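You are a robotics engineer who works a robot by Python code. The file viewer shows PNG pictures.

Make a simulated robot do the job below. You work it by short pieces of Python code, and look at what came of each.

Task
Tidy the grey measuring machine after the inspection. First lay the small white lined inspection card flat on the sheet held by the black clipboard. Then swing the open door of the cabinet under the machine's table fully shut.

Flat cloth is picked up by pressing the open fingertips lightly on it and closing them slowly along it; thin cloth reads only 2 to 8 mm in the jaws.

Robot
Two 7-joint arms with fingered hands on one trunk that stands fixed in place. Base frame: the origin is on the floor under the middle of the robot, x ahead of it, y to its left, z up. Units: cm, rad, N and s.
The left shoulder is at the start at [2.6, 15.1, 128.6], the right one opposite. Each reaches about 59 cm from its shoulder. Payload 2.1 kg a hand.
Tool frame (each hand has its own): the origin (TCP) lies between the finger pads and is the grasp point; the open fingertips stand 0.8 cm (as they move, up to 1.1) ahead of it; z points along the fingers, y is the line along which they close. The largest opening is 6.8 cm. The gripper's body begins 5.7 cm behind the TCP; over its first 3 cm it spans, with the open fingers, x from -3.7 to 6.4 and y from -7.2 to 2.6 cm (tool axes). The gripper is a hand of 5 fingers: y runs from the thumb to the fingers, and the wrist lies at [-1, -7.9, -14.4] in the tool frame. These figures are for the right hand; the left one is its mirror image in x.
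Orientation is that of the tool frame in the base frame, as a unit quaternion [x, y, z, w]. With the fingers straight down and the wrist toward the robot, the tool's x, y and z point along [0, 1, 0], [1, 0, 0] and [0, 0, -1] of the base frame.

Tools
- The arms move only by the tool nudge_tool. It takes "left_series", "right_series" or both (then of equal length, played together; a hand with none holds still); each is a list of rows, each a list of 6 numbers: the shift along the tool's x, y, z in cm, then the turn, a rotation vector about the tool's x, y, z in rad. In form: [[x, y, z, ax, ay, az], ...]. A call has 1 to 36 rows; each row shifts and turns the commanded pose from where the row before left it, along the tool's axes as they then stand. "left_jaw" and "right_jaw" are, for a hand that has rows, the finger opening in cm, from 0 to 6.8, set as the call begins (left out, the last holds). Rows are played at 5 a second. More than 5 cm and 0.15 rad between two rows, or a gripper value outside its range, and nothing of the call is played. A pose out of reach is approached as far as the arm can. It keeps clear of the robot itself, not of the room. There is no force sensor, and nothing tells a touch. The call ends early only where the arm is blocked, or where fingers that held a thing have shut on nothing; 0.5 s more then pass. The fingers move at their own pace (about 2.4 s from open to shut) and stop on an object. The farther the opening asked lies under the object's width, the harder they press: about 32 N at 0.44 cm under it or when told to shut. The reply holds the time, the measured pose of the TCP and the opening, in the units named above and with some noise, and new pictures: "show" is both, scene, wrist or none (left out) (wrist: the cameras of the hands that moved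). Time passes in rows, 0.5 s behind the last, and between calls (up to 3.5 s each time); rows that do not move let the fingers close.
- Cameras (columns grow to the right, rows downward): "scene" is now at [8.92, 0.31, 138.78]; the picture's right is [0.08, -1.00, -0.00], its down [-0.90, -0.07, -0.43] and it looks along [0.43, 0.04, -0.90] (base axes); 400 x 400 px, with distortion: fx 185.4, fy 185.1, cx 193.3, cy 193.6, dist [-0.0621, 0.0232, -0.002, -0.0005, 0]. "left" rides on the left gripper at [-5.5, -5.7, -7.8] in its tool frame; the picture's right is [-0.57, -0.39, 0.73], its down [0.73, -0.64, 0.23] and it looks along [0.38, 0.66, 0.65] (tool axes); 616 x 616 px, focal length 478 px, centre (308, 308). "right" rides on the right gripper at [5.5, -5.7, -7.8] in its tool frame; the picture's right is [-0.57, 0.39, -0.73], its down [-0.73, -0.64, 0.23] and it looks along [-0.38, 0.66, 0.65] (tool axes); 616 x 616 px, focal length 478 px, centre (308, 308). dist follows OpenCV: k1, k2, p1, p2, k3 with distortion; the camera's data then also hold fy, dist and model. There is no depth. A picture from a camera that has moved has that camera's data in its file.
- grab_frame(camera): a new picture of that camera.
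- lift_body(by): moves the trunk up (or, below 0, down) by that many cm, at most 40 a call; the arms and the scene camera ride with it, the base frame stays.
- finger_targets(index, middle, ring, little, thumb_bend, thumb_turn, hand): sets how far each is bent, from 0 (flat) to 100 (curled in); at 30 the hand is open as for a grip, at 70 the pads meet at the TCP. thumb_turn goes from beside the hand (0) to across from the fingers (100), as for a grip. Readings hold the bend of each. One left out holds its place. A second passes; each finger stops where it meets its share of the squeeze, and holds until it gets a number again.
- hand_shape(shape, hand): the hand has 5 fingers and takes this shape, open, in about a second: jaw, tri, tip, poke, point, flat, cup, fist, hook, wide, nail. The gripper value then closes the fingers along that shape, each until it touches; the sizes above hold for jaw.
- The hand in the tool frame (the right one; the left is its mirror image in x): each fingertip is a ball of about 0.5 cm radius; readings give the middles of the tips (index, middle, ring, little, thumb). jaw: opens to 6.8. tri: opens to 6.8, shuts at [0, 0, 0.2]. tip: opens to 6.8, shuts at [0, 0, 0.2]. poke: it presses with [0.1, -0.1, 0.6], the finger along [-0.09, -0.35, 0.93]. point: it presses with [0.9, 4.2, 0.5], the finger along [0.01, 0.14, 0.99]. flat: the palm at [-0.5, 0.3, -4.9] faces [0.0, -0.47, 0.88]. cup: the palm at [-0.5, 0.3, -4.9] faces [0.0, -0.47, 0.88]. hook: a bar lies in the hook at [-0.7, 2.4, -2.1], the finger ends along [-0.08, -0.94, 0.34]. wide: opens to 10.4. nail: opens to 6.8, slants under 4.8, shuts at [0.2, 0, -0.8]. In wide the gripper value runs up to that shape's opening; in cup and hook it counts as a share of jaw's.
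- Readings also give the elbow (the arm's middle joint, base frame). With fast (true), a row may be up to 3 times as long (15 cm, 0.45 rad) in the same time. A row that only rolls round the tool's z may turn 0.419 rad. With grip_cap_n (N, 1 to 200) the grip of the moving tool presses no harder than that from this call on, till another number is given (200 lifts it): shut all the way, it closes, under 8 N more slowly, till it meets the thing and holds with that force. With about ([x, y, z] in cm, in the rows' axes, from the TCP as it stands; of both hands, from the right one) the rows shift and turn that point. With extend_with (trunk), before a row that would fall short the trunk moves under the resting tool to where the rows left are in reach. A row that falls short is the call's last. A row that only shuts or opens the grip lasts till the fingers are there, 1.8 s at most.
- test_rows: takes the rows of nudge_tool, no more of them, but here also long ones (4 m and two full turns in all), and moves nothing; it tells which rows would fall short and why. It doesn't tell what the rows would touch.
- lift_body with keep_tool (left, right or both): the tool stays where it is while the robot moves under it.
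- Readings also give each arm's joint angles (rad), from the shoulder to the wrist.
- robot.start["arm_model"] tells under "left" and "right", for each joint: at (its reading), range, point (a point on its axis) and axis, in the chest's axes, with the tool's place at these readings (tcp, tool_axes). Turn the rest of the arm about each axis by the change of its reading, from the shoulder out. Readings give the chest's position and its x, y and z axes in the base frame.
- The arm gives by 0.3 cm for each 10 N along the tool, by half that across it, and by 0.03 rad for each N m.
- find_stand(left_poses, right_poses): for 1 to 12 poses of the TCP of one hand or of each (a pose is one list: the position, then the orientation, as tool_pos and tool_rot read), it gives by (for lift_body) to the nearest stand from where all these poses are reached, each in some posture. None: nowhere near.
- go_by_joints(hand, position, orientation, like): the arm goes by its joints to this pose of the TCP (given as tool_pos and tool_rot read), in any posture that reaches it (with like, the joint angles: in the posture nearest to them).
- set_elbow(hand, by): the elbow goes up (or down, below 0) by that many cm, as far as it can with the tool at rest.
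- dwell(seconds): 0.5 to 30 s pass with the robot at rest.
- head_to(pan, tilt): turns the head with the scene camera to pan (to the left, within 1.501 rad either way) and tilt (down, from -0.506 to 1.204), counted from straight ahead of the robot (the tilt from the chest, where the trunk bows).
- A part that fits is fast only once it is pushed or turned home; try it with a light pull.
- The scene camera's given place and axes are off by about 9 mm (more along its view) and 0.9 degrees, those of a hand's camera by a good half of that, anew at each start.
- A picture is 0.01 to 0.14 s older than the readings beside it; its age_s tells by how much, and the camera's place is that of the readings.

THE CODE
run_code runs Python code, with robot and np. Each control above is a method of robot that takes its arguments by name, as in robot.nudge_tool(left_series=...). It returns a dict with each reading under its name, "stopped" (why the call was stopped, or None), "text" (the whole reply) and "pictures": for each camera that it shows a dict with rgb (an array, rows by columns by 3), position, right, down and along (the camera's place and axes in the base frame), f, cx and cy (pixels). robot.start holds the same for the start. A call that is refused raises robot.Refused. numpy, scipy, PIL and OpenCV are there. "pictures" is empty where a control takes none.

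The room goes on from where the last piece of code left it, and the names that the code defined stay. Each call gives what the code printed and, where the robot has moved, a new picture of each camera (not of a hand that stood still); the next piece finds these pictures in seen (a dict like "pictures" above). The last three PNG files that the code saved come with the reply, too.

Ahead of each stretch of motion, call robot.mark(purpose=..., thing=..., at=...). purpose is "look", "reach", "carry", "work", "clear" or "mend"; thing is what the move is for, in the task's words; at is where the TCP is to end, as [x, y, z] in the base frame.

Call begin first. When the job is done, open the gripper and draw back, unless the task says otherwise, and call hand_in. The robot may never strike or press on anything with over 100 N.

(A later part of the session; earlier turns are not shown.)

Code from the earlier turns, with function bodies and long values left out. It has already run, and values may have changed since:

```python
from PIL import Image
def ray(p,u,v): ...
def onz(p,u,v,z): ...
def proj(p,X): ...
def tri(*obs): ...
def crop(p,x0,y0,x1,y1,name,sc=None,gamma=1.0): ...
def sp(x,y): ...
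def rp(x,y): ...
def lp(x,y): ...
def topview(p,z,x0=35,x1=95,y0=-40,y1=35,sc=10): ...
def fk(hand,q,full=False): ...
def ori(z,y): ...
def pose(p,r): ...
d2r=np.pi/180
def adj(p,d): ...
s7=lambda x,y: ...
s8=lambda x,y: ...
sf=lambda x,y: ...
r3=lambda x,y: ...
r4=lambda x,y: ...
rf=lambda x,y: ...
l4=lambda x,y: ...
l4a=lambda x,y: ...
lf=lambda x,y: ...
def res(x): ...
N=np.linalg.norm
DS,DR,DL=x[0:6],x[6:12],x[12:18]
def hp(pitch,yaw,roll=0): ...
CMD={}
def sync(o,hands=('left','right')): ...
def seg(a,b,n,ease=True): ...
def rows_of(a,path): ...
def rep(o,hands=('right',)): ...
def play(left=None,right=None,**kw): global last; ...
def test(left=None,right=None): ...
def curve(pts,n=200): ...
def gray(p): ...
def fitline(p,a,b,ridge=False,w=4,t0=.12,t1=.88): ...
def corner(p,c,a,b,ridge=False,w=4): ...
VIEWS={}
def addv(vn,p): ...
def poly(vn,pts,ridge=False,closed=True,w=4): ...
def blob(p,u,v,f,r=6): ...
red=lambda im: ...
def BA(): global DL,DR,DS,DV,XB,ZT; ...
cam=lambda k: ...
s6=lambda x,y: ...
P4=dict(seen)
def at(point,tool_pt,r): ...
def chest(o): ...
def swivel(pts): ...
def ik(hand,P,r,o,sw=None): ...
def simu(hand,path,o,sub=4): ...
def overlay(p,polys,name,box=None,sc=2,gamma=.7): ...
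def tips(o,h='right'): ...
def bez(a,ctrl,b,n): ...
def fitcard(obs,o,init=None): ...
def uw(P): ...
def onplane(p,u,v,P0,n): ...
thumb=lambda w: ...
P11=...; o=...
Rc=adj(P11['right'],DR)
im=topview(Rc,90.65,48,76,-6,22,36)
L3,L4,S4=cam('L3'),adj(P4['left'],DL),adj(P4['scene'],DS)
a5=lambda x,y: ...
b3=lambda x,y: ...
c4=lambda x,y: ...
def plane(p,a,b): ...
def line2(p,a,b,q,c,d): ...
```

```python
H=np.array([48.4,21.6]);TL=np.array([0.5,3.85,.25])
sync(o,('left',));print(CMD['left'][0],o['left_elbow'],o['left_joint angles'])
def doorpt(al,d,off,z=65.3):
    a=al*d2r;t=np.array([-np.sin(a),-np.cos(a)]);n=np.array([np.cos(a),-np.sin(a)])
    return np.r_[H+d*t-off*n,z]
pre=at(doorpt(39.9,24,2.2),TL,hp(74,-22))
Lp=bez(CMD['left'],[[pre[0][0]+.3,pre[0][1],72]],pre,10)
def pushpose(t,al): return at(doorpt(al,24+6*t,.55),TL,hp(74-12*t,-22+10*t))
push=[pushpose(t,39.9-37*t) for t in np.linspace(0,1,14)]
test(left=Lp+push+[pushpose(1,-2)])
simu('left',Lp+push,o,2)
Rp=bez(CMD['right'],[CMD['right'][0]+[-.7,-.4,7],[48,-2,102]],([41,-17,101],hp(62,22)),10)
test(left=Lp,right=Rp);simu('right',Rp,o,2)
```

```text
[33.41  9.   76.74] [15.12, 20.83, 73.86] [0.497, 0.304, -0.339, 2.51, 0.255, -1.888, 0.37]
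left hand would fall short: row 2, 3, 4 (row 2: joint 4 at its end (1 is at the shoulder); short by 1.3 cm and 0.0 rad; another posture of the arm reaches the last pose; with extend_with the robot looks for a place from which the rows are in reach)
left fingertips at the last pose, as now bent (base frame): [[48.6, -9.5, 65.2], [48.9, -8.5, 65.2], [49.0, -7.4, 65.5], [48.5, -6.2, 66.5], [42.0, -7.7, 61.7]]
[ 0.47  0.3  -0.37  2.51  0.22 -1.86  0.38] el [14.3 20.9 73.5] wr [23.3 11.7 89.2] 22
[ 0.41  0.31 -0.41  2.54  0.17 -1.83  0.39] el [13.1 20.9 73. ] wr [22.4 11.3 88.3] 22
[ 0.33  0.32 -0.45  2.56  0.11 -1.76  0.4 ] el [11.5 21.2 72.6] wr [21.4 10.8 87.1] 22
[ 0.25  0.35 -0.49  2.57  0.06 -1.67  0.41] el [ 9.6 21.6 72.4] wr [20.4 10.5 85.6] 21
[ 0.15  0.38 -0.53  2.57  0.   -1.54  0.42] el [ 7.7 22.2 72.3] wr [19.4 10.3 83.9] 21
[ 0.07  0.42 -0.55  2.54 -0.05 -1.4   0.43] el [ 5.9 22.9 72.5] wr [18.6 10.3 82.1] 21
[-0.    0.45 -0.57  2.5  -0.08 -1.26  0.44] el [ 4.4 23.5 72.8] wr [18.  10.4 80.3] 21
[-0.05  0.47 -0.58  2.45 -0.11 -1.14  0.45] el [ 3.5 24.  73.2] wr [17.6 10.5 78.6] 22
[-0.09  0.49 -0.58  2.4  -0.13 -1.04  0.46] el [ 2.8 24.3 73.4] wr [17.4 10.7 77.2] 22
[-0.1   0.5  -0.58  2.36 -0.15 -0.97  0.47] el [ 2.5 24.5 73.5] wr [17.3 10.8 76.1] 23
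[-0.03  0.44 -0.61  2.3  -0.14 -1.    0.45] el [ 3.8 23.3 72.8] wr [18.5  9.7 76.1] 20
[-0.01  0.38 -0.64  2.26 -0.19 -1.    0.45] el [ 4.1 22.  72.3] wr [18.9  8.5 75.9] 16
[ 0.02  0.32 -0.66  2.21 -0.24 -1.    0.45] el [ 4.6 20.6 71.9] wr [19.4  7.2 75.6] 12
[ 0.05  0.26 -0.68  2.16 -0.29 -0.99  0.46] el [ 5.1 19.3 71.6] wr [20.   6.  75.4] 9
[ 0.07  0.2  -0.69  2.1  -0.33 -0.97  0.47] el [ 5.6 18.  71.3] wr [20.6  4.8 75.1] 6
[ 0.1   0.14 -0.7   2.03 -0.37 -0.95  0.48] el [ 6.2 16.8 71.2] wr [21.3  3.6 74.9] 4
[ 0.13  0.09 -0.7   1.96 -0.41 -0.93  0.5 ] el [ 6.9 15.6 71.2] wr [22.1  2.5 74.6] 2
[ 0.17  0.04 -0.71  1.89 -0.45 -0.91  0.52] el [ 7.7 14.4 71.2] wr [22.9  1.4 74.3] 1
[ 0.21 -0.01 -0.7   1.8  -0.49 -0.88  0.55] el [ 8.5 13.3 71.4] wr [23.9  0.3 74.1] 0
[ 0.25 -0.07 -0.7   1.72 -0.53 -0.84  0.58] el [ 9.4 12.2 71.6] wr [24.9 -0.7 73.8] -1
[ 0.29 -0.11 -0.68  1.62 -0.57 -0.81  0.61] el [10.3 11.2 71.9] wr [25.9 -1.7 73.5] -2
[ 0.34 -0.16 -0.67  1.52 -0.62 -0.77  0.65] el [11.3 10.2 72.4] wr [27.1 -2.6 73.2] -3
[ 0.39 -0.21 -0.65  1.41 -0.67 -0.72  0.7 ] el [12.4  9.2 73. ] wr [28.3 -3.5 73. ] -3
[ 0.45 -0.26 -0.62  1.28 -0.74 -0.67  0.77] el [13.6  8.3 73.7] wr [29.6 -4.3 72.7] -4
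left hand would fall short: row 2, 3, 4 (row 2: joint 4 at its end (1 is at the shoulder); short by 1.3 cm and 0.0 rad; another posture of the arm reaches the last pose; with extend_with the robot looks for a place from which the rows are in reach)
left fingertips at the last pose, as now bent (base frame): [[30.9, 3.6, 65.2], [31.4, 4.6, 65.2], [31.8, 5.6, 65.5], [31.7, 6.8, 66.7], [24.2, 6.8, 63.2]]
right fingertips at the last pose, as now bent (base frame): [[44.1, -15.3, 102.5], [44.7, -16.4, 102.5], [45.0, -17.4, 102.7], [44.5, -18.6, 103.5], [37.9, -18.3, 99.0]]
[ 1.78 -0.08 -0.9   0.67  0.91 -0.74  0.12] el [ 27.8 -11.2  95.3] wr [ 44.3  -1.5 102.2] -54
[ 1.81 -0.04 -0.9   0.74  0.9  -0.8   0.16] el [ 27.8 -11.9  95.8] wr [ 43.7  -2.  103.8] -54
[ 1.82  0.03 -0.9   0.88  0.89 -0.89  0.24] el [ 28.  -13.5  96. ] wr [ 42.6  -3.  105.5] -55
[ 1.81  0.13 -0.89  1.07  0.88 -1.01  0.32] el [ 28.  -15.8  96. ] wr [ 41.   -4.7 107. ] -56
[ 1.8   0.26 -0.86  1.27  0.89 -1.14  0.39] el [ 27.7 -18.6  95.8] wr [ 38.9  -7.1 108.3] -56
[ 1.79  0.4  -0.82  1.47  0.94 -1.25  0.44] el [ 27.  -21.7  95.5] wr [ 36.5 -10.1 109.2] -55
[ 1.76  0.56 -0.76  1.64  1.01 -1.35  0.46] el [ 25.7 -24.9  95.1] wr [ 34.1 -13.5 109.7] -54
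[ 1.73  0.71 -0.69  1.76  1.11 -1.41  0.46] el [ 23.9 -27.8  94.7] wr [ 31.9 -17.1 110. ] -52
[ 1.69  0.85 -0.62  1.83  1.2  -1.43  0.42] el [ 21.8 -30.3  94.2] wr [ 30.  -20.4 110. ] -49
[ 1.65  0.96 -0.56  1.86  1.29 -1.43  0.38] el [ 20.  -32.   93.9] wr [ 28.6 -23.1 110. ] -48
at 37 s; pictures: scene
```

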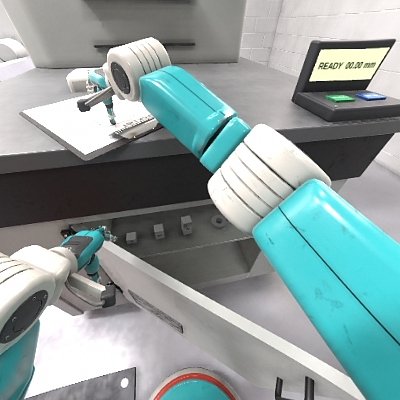

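```python
Rp=bez(CMD['right'],[CMD['right'][0]+[-.5,-.3,7],[49,0,101.5]],([42,-9,101],hp(62,22)),10)
robot.mark(purpose='clear',thing='inspection card',at=[42,-9,101])
o=play(right=Rp,show='both');P12=o['pictures'];O12=o
im=topview(adj(P12['right'],DR),90.55,40,84,-12,32,26)
Image.fromarray((255*(im/255.)**2).astype(np.uint8)).save('b.png')
robot.mark(purpose='look',thing='room for the left elbow beside the cabinet door',at=o['left_tool_pos'])
o=robot.head_to(pan=1.0,tilt=0.55);SL3=o['pictures']['scene']
crop(SL3,0,0,400,400,'a.png',sc=3,gamma=.8);print({k:v for k,v in SL3.items() if k!='rgb'})
```

```text
t 40.5 stopped None chest [4.66, 0.01, 93.46] [0.9817, 0.0, -0.1903]
right [42.21, -9.29, 101.01] err [ 0.21 -0.29  0.01] rot err [-0.003  0.001 -0.001] w 6.47 bend [30.0, 30.0, 30.0, 33.0, 34.0, 98.0]
  q [1.885, 0.787, -0.908, 1.895, 1.161, -1.384, 0.67] elbow [22.74, -29.45, 96.67]
  tips [[45.24, -7.69, 102.65], [45.81, -8.77, 102.74], [46.13, -9.6, 102.92], [45.71, -10.92, 103.6], [39.06, -10.52, 99.09]]
a.png scale 3 origin 0 0
{'position': array([ 12.68,   8.42, 108.36]), 'right': array([ 0.841, -0.542, -0.004]), 'down': array([-0.287, -0.44 , -0.851]), 'along': array([ 0.459,  0.717, -0.525]), 'f': 185.4, 'cx': 193.3, 'cy': 193.6, 'fy': 185.1, 'dist': array([-0.062,  0.023, -0.002, -0.001,  0.   ]), 'model': 'radial', 'age_s': 0.085}
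at 42 s; pictures: scene, right, b.png, a.png
```

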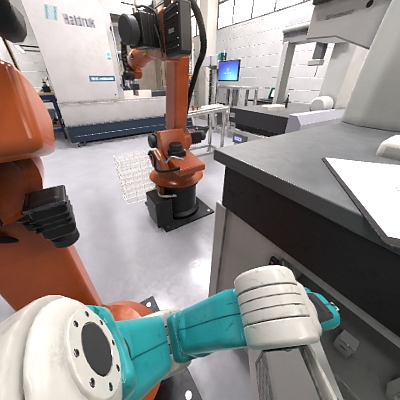

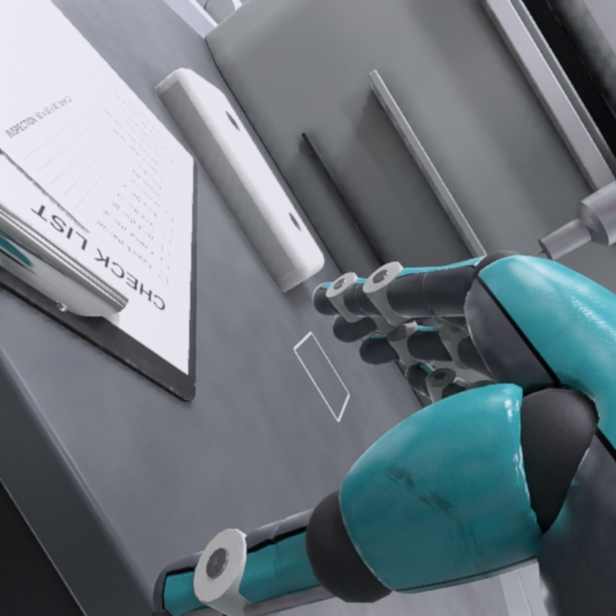

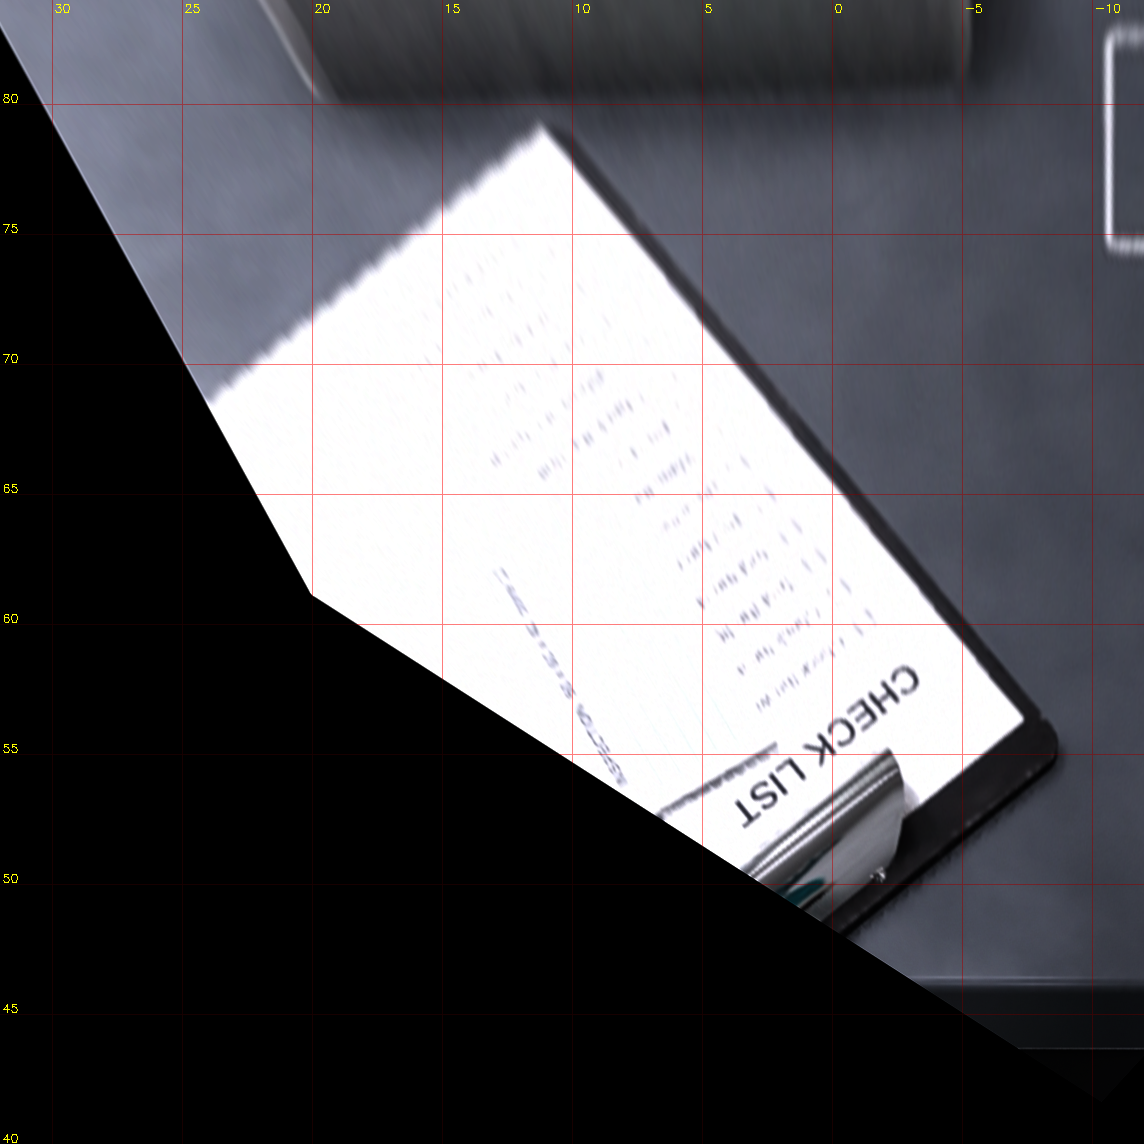

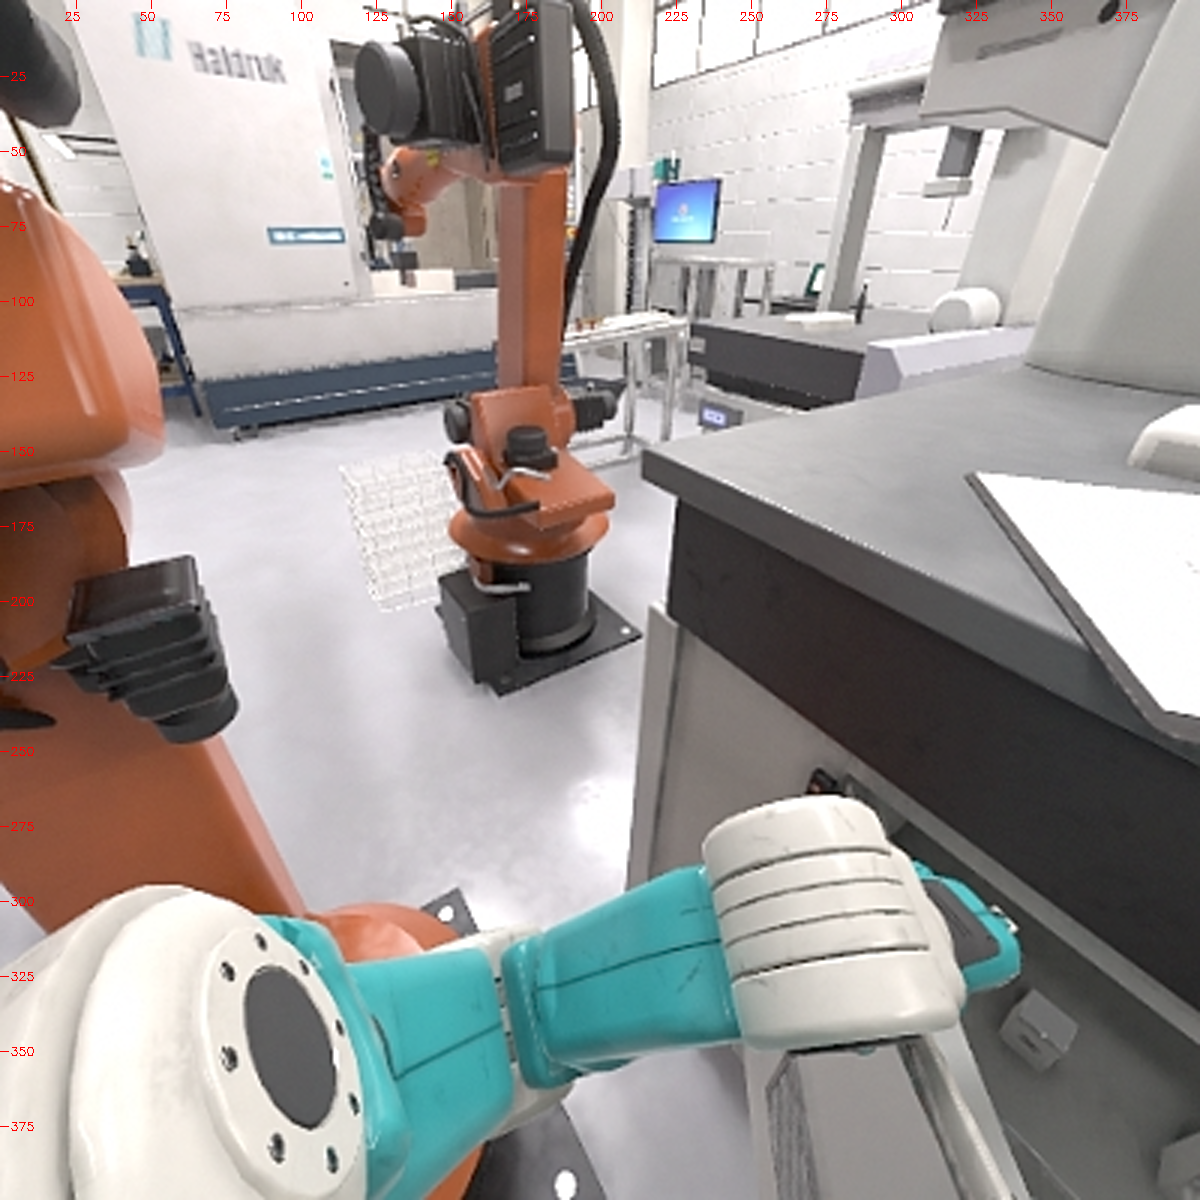

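```python
S3a=adj(SL3,DS)
for n,(u,v) in {'col edge hi':(218,738),'col edge lo':(303,915),'col left':(45,928),'motor':(235,715),'motor top':(190,557),'motor near':(60,665),'hose':(50,125)}.items():
    o_,d=ray(S3a,u/3,v/3);print(n,[(o_+d*(y-o_[1])/d[1]).round(0) for y in (28,33,38,47,57)])
sync(o,('left',))
pre=at(doorpt(39.9,20.5,2.0,65.8),TL,hp(86,-12))
Lp=bez(CMD['left'],[[32.2,8.2,72]],pre,7)
def pushpose(t,al): return at(doorpt(al,20.5+9.5*t,.55,65.8-.8*t),TL,hp(86-22*t,-12))
push=[pushpose(t,39.9-37*t) for t in np.linspace(0,1,12)]
test(left=Lp+push+[pushpose(1,-2)])
simu('left',Lp+push,o,2)
n0=np.array([np.cos(39.9*d2r),-np.sin(39.9*d2r)])
for P,r in Lp:
    t_=P+r.apply([[-.46,3.8,.25],[.63,3.85,.25],[1.84,3.92,0],[-.5,4.3,-2]]);print(P,((t_[:,:2]-H)@n0).round(1),t_[0,2].round(1))
```

```text
col edge hi [array([10., 28., 92.]), array([ 9., 33., 87.]), array([ 8., 38., 83.]), array([ 6., 47., 76.]), array([ 4., 57., 68.])]
col edge lo [array([ 9., 28., 79.]), array([ 8., 33., 71.]), array([ 7., 38., 64.]), array([ 5., 47., 50.]), array([ 3., 57., 36.])]
col left [array([ 2., 28., 86.]), array([-1., 33., 80.]), array([-4., 38., 74.]), array([-9., 47., 64.]), array([-15.,  57.,  53.])]
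motor [array([10., 28., 92.]), array([10., 33., 88.]), array([ 9., 38., 84.]), array([ 8., 47., 77.]), array([ 6., 57., 69.])]
motor top [array([11., 28., 99.]), array([11., 33., 97.]), array([10., 38., 94.]), array([ 9., 47., 90.]), array([ 8., 57., 86.])]
motor near [array([ 7., 28., 96.]), array([ 5., 33., 94.]), array([ 3., 38., 91.]), array([ 0., 47., 86.]), array([-3., 57., 80.])]
hose [array([ 12.,  28., 110.]), array([ 12.,  33., 110.]), array([ 11.,  38., 111.]), array([ 11.,  47., 112.]), array([ 10.,  57., 113.])]
every row is in reach
left fingertips at the last pose, as now bent (base frame): [[48.6, -9.4, 65.0], [49.0, -8.3, 65.0], [49.1, -7.2, 65.2], [48.5, -6.1, 66.3], [41.9, -7.5, 61.7]]
[ 0.46  0.3  -0.37  2.49  0.22 -1.84  0.38] el [14.3 21.  73.4] wr [23.7 11.8 88.9] 22
[ 0.4   0.32 -0.39  2.49  0.18 -1.78  0.38] el [12.9 21.2 73. ] wr [23.4 11.6 87.5] 22
[ 0.32  0.33 -0.42  2.47  0.14 -1.7   0.39] el [11.4 21.5 72.7] wr [23.  11.3 85.9] 22
[ 0.25  0.34 -0.44  2.45  0.09 -1.62  0.4 ] el [ 9.9 21.7 72.4] wr [22.6 11.  84.1] 22
[ 0.18  0.35 -0.47  2.41  0.05 -1.54  0.41] el [ 8.4 21.8 72.2] wr [22.1 10.7 82.3] 21
[ 0.13  0.36 -0.49  2.38  0.01 -1.47  0.43] el [ 7.2 21.9 72.2] wr [21.7 10.5 80.7] 21
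[ 0.09  0.37 -0.5   2.35 -0.02 -1.42  0.44] el [ 6.4 22.  72.2] wr [21.3 10.3 79.6] 20
[ 0.15  0.32 -0.53  2.3  -0.03 -1.43  0.43] el [ 7.6 21.  71.9] wr [22.4  9.4 79.6] 19
[ 0.16  0.28 -0.58  2.26 -0.1  -1.39  0.45] el [ 7.7 20.  71.7] wr [22.4  8.  79. ] 16
[ 0.17  0.23 -0.62  2.21 -0.17 -1.34  0.47] el [ 7.9 18.9 71.5] wr [22.5  6.6 78.5] 13
[ 0.18  0.19 -0.66  2.15 -0.23 -1.3   0.49] el [ 8.2 17.9 71.4] wr [22.7  5.3 77.9] 11
[ 0.2   0.14 -0.69  2.08 -0.29 -1.24  0.51] el [ 8.6 16.8 71.3] wr [23.1  3.9 77.4] 9
[ 0.23  0.1  -0.71  2.   -0.34 -1.19  0.54] el [ 9.1 15.7 71.3] wr [23.6  2.6 76.8] 7
[ 0.26  0.05 -0.73  1.91 -0.39 -1.13  0.57] el [ 9.8 14.7 71.4] wr [24.3  1.3 76.2] 6
[ 0.3   0.   -0.74  1.81 -0.43 -1.07  0.6 ] el [10.5 13.6 71.6] wr [25.1  0.  75.6] 5
[ 0.34 -0.05 -0.74  1.7  -0.48 -1.    0.64] el [11.4 12.6 71.9] wr [26.1 -1.2 74.9] 5
[ 0.39 -0.1  -0.74  1.58 -0.53 -0.93  0.69] el [12.4 11.5 72.4] wr [27.2 -2.3 74.3] 4
[ 0.44 -0.15 -0.73  1.44 -0.58 -0.85  0.75] el [13.5 10.4 73. ] wr [28.4 -3.4 73.7] 4
[ 0.51 -0.2  -0.72  1.28 -0.65 -0.76  0.83] el [14.8  9.3 73.8] wr [29.8 -4.3 73. ] 4
[33.118  8.672 75.753] [ 0.2 -0.3 -0.8  0.3] 76.0
[32.728  8.496 74.336] [-0.  -0.5 -1.   0.2] 74.6
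[32.203  8.281 72.579] [-0.3 -0.8 -1.3 -0.1] 72.8
[31.577  8.046 70.637] [-0.6 -1.1 -1.6 -0.4] 70.8
[30.911  7.815 68.702] [-1.  -1.5 -2.  -0.7] 68.8
[30.295  7.613 66.999] [-1.3 -1.8 -2.3 -1. ] 67.0
[29.838  7.469 65.781] [-1.6 -2.1 -2.6 -1.3] 65.8
at 42 s; pictures: scene
```

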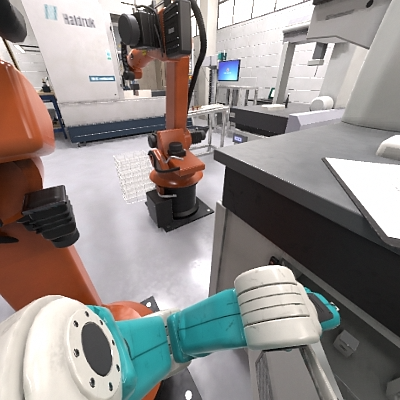

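```python
pre=at(doorpt(39.9,21,2.7,65.8),TL,hp(85,-14))
Lp=bez(CMD['left'],[[30.4,8.2,71]],pre,7)
def pushpose(t,al): return at(doorpt(al,21+9*t,.55,65.8-.8*t),TL,hp(85-21*t,-14+2*t))
ts=[.5*t+.5*(3*t*t-2*t**3) for t in np.arange(1,17)/16]
push=[pushpose(t,45.7-42.7*t) for t in ts]
for P,r in Lp:
    t_=P+r.apply([[-.46,3.8,.25],[-.5,4.3,-2]]);print(P,((t_[:,:2]-H)@n0).round(1),t_[:,2].round(1))
txt=robot.test_rows(left_series=rows_of(CMD['left'],Lp+push))['text'];print(txt)
if txt.startswith('every row'):
    robot.mark(purpose='reach',thing='cabinet door',at=pre[0].tolist())
    o=robot.head_to(pan=-0.15,tilt=0.7)
    o=play(left=Lp)
    if not o['stopped']:
        robot.mark(purpose='work',thing='cabinet door',at=push[-1][0].tolist())
        o=play(left=push,show='both');P13=o['pictures'];O13=o
        crop(P13['scene'],40,150,380,380,'a.png',sc=4,gamma=.8)
```

```text
[32.788  8.674 75.574] [-0.1  0.1] [75.9 78.2]
[32.018  8.508 73.966] [-0.6 -0.4] [74.2 76.5]
[31.189  8.315 72.084] [-1.1 -0.9] [72.3 74.6]
[30.413  8.116 70.13 ] [-1.5 -1.3] [70.3 72.6]
[29.766  7.93  68.296] [-1.9 -1.7] [68.4 70.7]
[29.289  7.775 66.766] [-2.2 -1.9] [66.9 69.2]
[28.995  7.669 65.713] [-2.3 -2. ] [65.8 68.1]
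every row is in reach
left fingertips at the last pose, as now bent (base frame): [[46.0, -9.3, 65.0], [46.3, -8.2, 65.0], [46.5, -7.1, 65.2], [45.9, -6.0, 66.3], [39.3, -7.4, 61.7]]
t 46.0 stopped None chest [4.61, 0.01, 93.47] [0.9818, 0.0001, -0.1897]
left [29.18, 7.9, 65.55] err [ 0.185  0.231 -0.163] rot err [ 0.002  0.003 -0.01 ] w 6.79 bend [30.0, 30.0, 30.0, 30.0, 30.0, 97.0]
  q [0.017, 0.403, -0.466, 2.389, 0.01, -1.353, 0.396] elbow [4.86, 22.64, 72.76]
  tips [[32.72, 6.51, 65.62], [33.04, 7.55, 65.62], [33.43, 8.7, 65.85], [33.36, 9.7, 67.18], [25.42, 8.89, 65.13]]
t 49.6 stopped None chest [4.61, -0.03, 93.51] [0.9816, 0.0003, -0.1907]
left [42.56, -8.13, 63.45] err [-0.125 -0.053 -0.087] rot err [ 0.001  0.    -0.008] w 6.4 bend [32.0, 30.0, 30.0, 30.0, 31.0, 97.0]
  q [0.618, -0.061, -0.942, 1.33, -0.557, -0.867, 1.021] elbow [16.55, 11.47, 74.17]
  tips [[45.88, -9.34, 64.88], [46.16, -8.28, 64.9], [46.41, -7.1, 65.14], [45.86, -6.01, 66.27], [39.17, -7.37, 61.66]]
a.png scale 4 origin 40 150
at 50 s; pictures: scene, left, a.png
```

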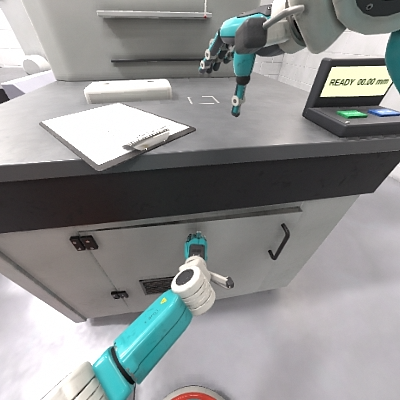

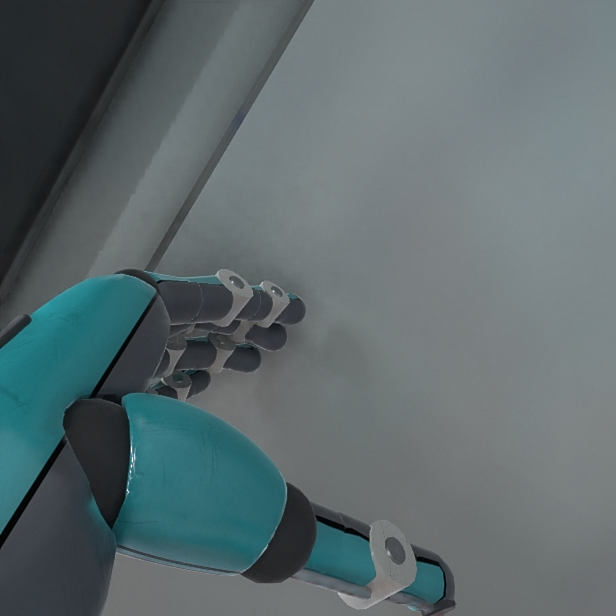

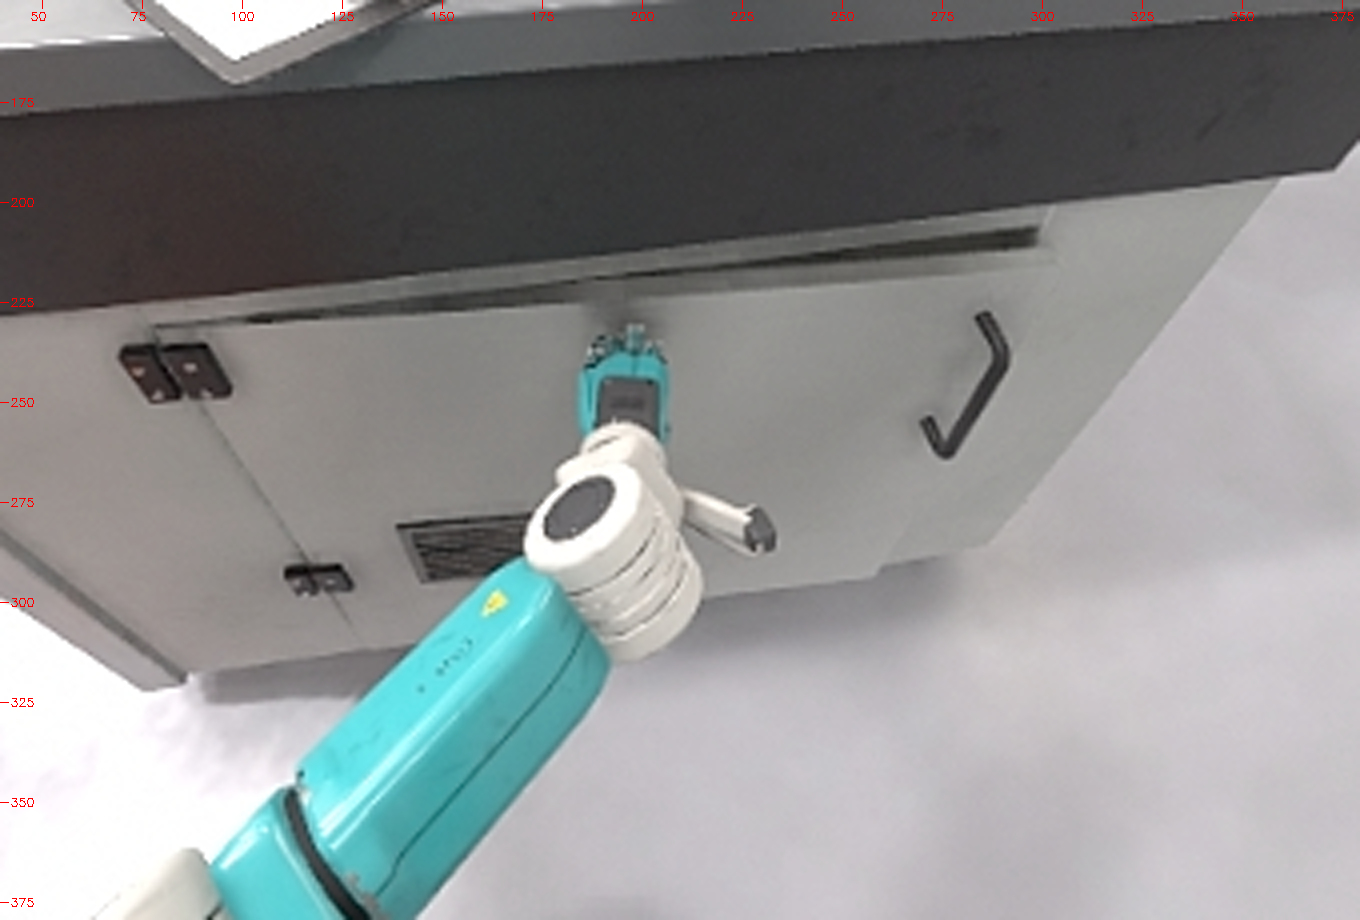

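```python
Sc=adj(P13['scene'],DS);Lc=adj(P13['left'],DL)
print('door outer',onz(Sc,40+1052/4-.5,150+263/4-.5,68.85),onz(Sc,40+560/4-.5,150+304/4-.5,68.85),'rail',onz(Sc,40+1036/4-.5,150+227/4-.5,69.25),onz(Sc,40+560/4-.5,150+281/4-.5,69.25))
print('left',onz(Lc,313,0,68.85),onz(Lc,152,271,68.85),'rail',onz(Lc,301,0,69.25),onz(Lc,144,270,69.25))
e=(CMD['left'][0]+[2.1,0,0.05],CMD['left'][1])
robot.mark(purpose='work',thing='cabinet door',at=e[0].tolist())
o=play(left=seg(CMD['left'],e,6),show='both');P14=o['pictures'];O14=o
crop(P14['scene'],40,150,380,380,'a.png',sc=4,gamma=.8)
```

```text
door outer [ 45.619 -36.936  68.85 ] [47.394 -3.367 68.85 ] rail [ 48.672 -37.463  69.25 ] [48.964 -3.544 69.25 ]
left [ 43.444 -15.494  68.85 ] [42.459 -9.059 68.85 ] rail [ 50.341 -17.494  69.25 ] [52.174 -6.235 69.25 ]
t 51.1 stopped None chest [4.62, -0.09, 93.48] [0.9817, 0.0002, -0.1903]
left [44.79, -8.2, 63.52] err [ 0.005 -0.123 -0.067] rot err [ 0.001 -0.003 -0.01 ] w 6.34 bend [32.0, 31.0, 33.0, 30.0, 31.0, 97.0]
  q [0.803, -0.031, -1.107, 1.197, -0.447, -0.867, 1.187] elbow [19.49, 11.91, 76.22]
  tips [[48.1, -9.41, 64.96], [48.35, -8.28, 64.92], [48.45, -7.19, 65.05], [48.09, -6.08, 66.35], [41.41, -7.43, 61.72]]
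a.png scale 4 origin 40 150
at 51 s; pictures: scene, left, a.png
```

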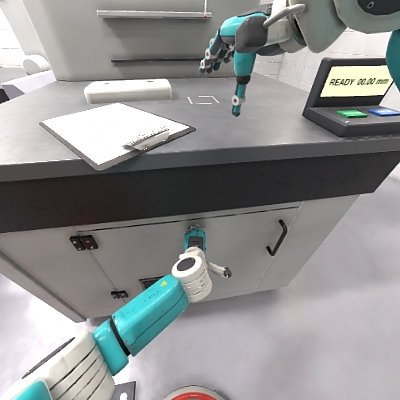

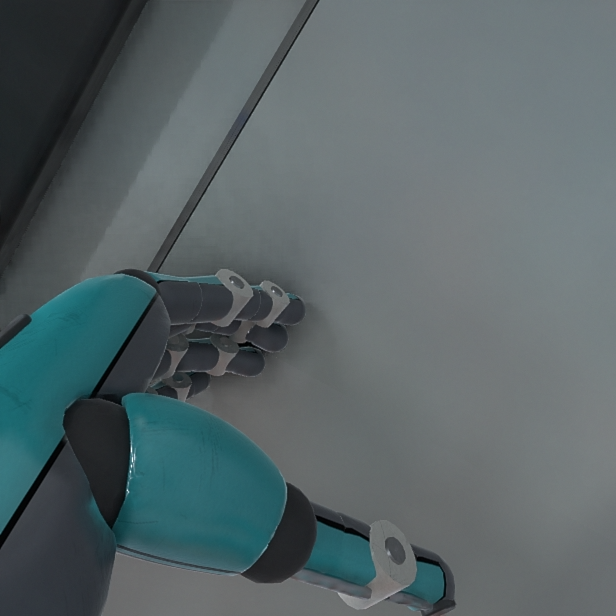

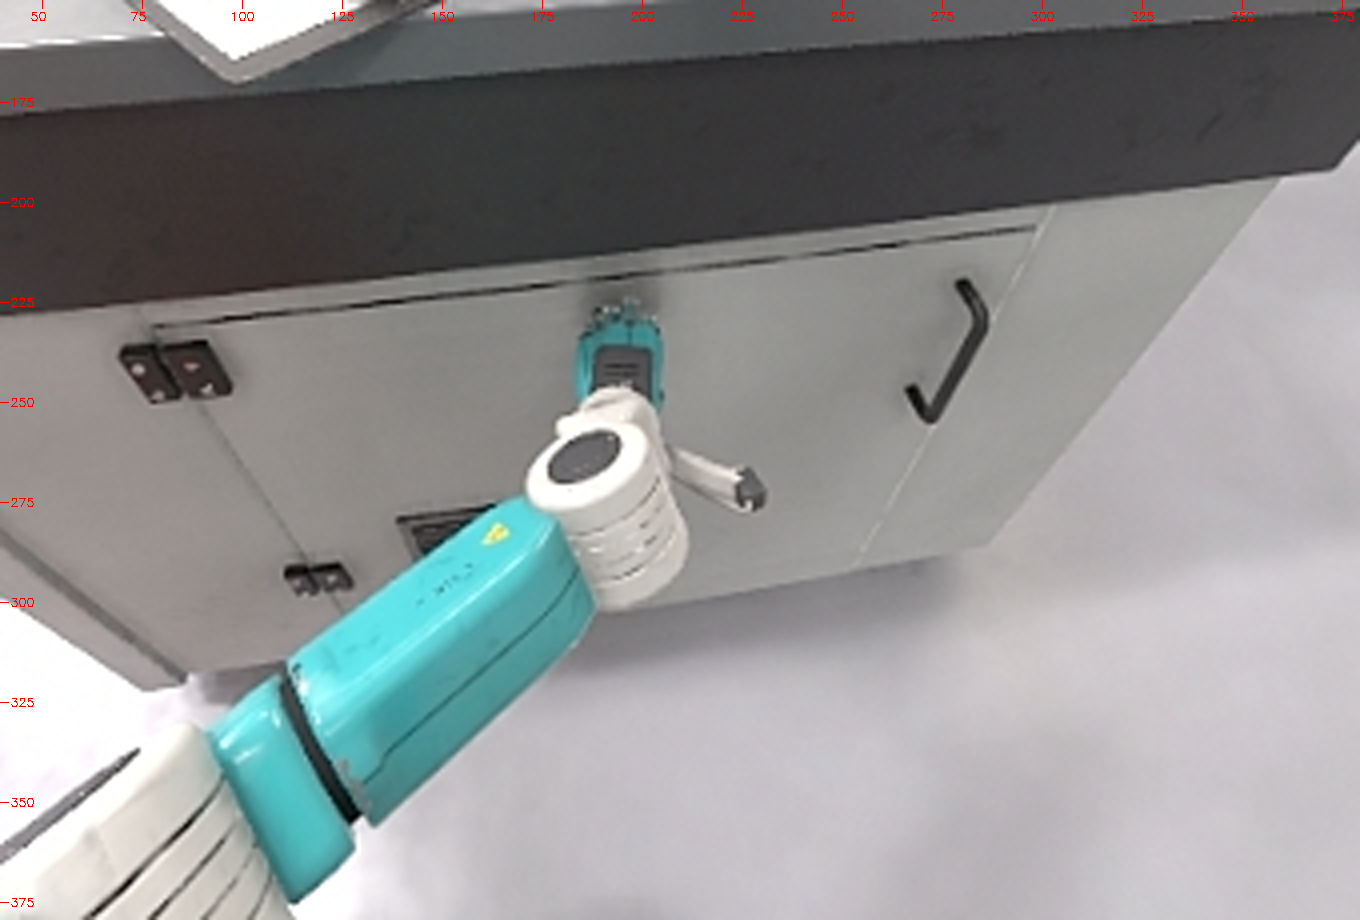

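```python
e=(CMD['left'][0]+[-9,1,2],CMD['left'][1])
robot.mark(purpose='clear',thing='cabinet door',at=e[0].tolist())
o=play(left=seg(CMD['left'],e,6),show='both');P15=o['pictures']
crop(P15['scene'],40,150,380,380,'a.png',sc=4,gamma=.8)
dark=lambda im:255-im.mean(2)-90
for P in (P13,P14,P15):
    print(blob(P['scene'],280,240,dark,26)-blob(P['scene'],83,242,dark,16))
g=robot.grab_frame(camera='right')['pictures']['right']
crop(g,0,40,240,420,'b.png',sc=3,gamma=2)
```

```text
t 52.7 stopped None chest [4.66, -0.07, 93.45] [0.9816, 0.0002, -0.1908]
left [35.78, -7.16, 65.69] err [-0.005 -0.083  0.103] rot err [-0.002  0.001 -0.009] w 6.36 bend [32.0, 30.0, 30.0, 30.0, 31.0, 97.0]
  q [0.578, 0.14, -1.194, 1.789, -0.538, -1.22, 1.112] elbow [15.49, 15.68, 73.08]
  tips [[39.1, -8.36, 67.12], [39.48, -7.22, 67.12], [39.59, -6.17, 67.34], [39.09, -5.03, 68.5], [32.39, -6.4, 63.9]]
a.png scale 4 origin 40 150
[196.747   2.239]
[193.749  -2.111]
[193.674  -2.319]
b.png scale 3 origin 0 40
at 53 s; pictures: scene, left, a.png, b.png
```

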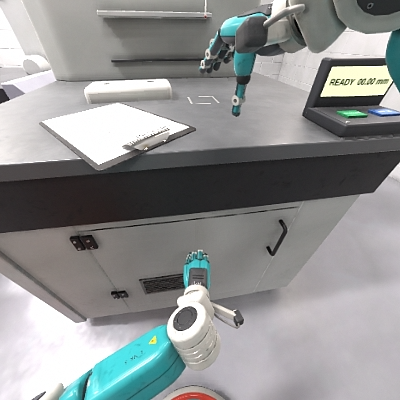

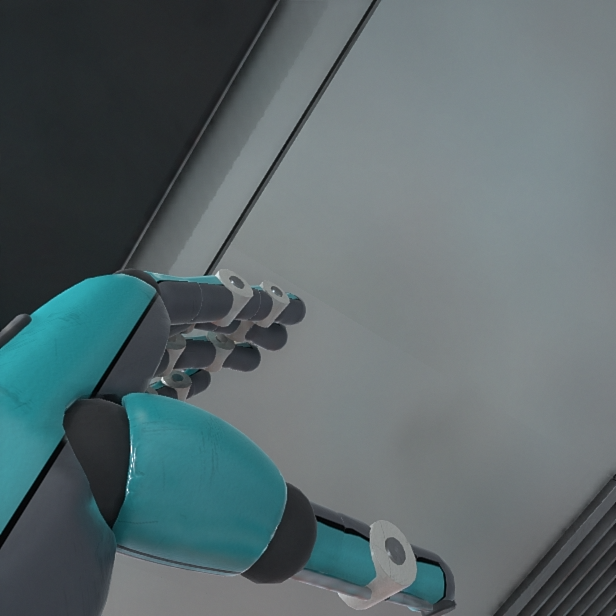

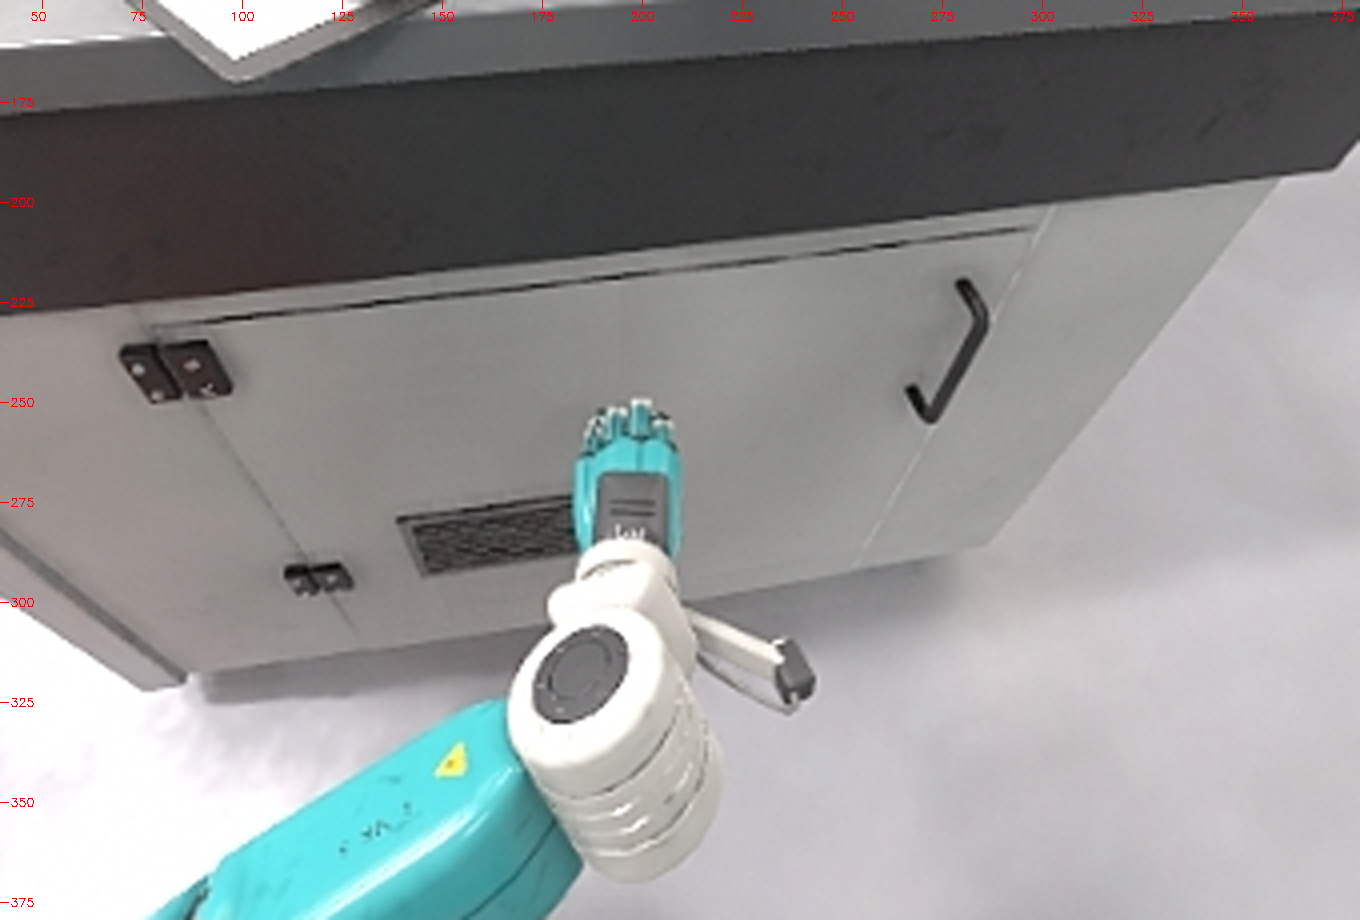

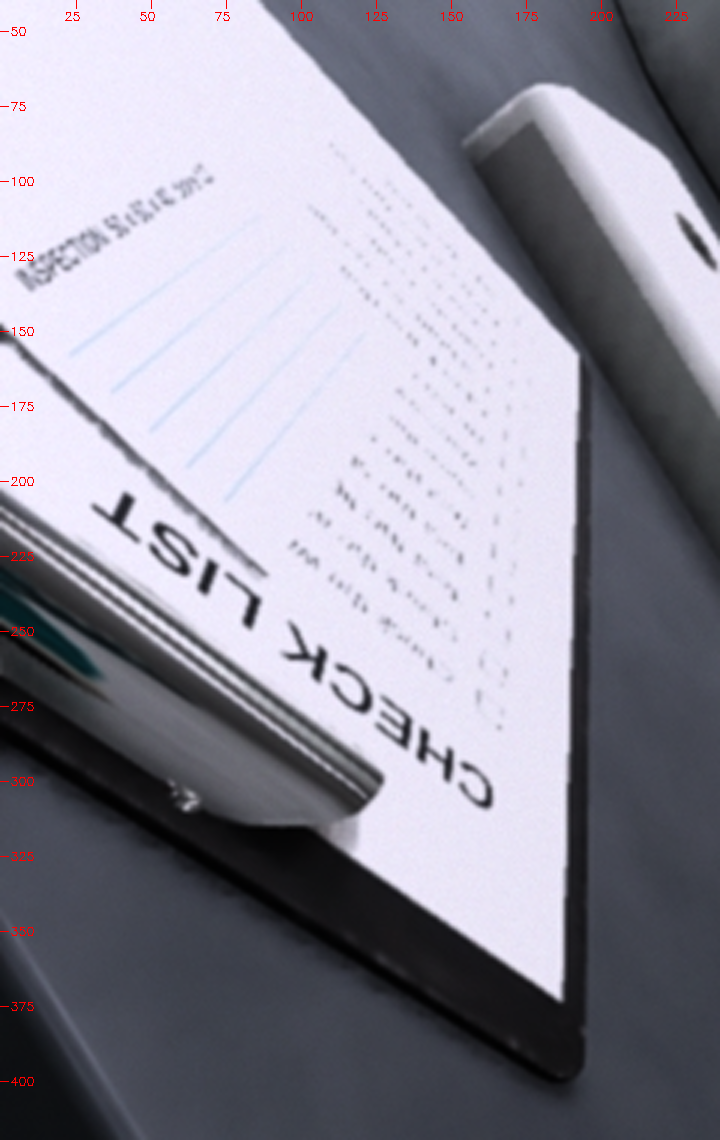

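Request:
hand_in()

```text
Handed in.
```

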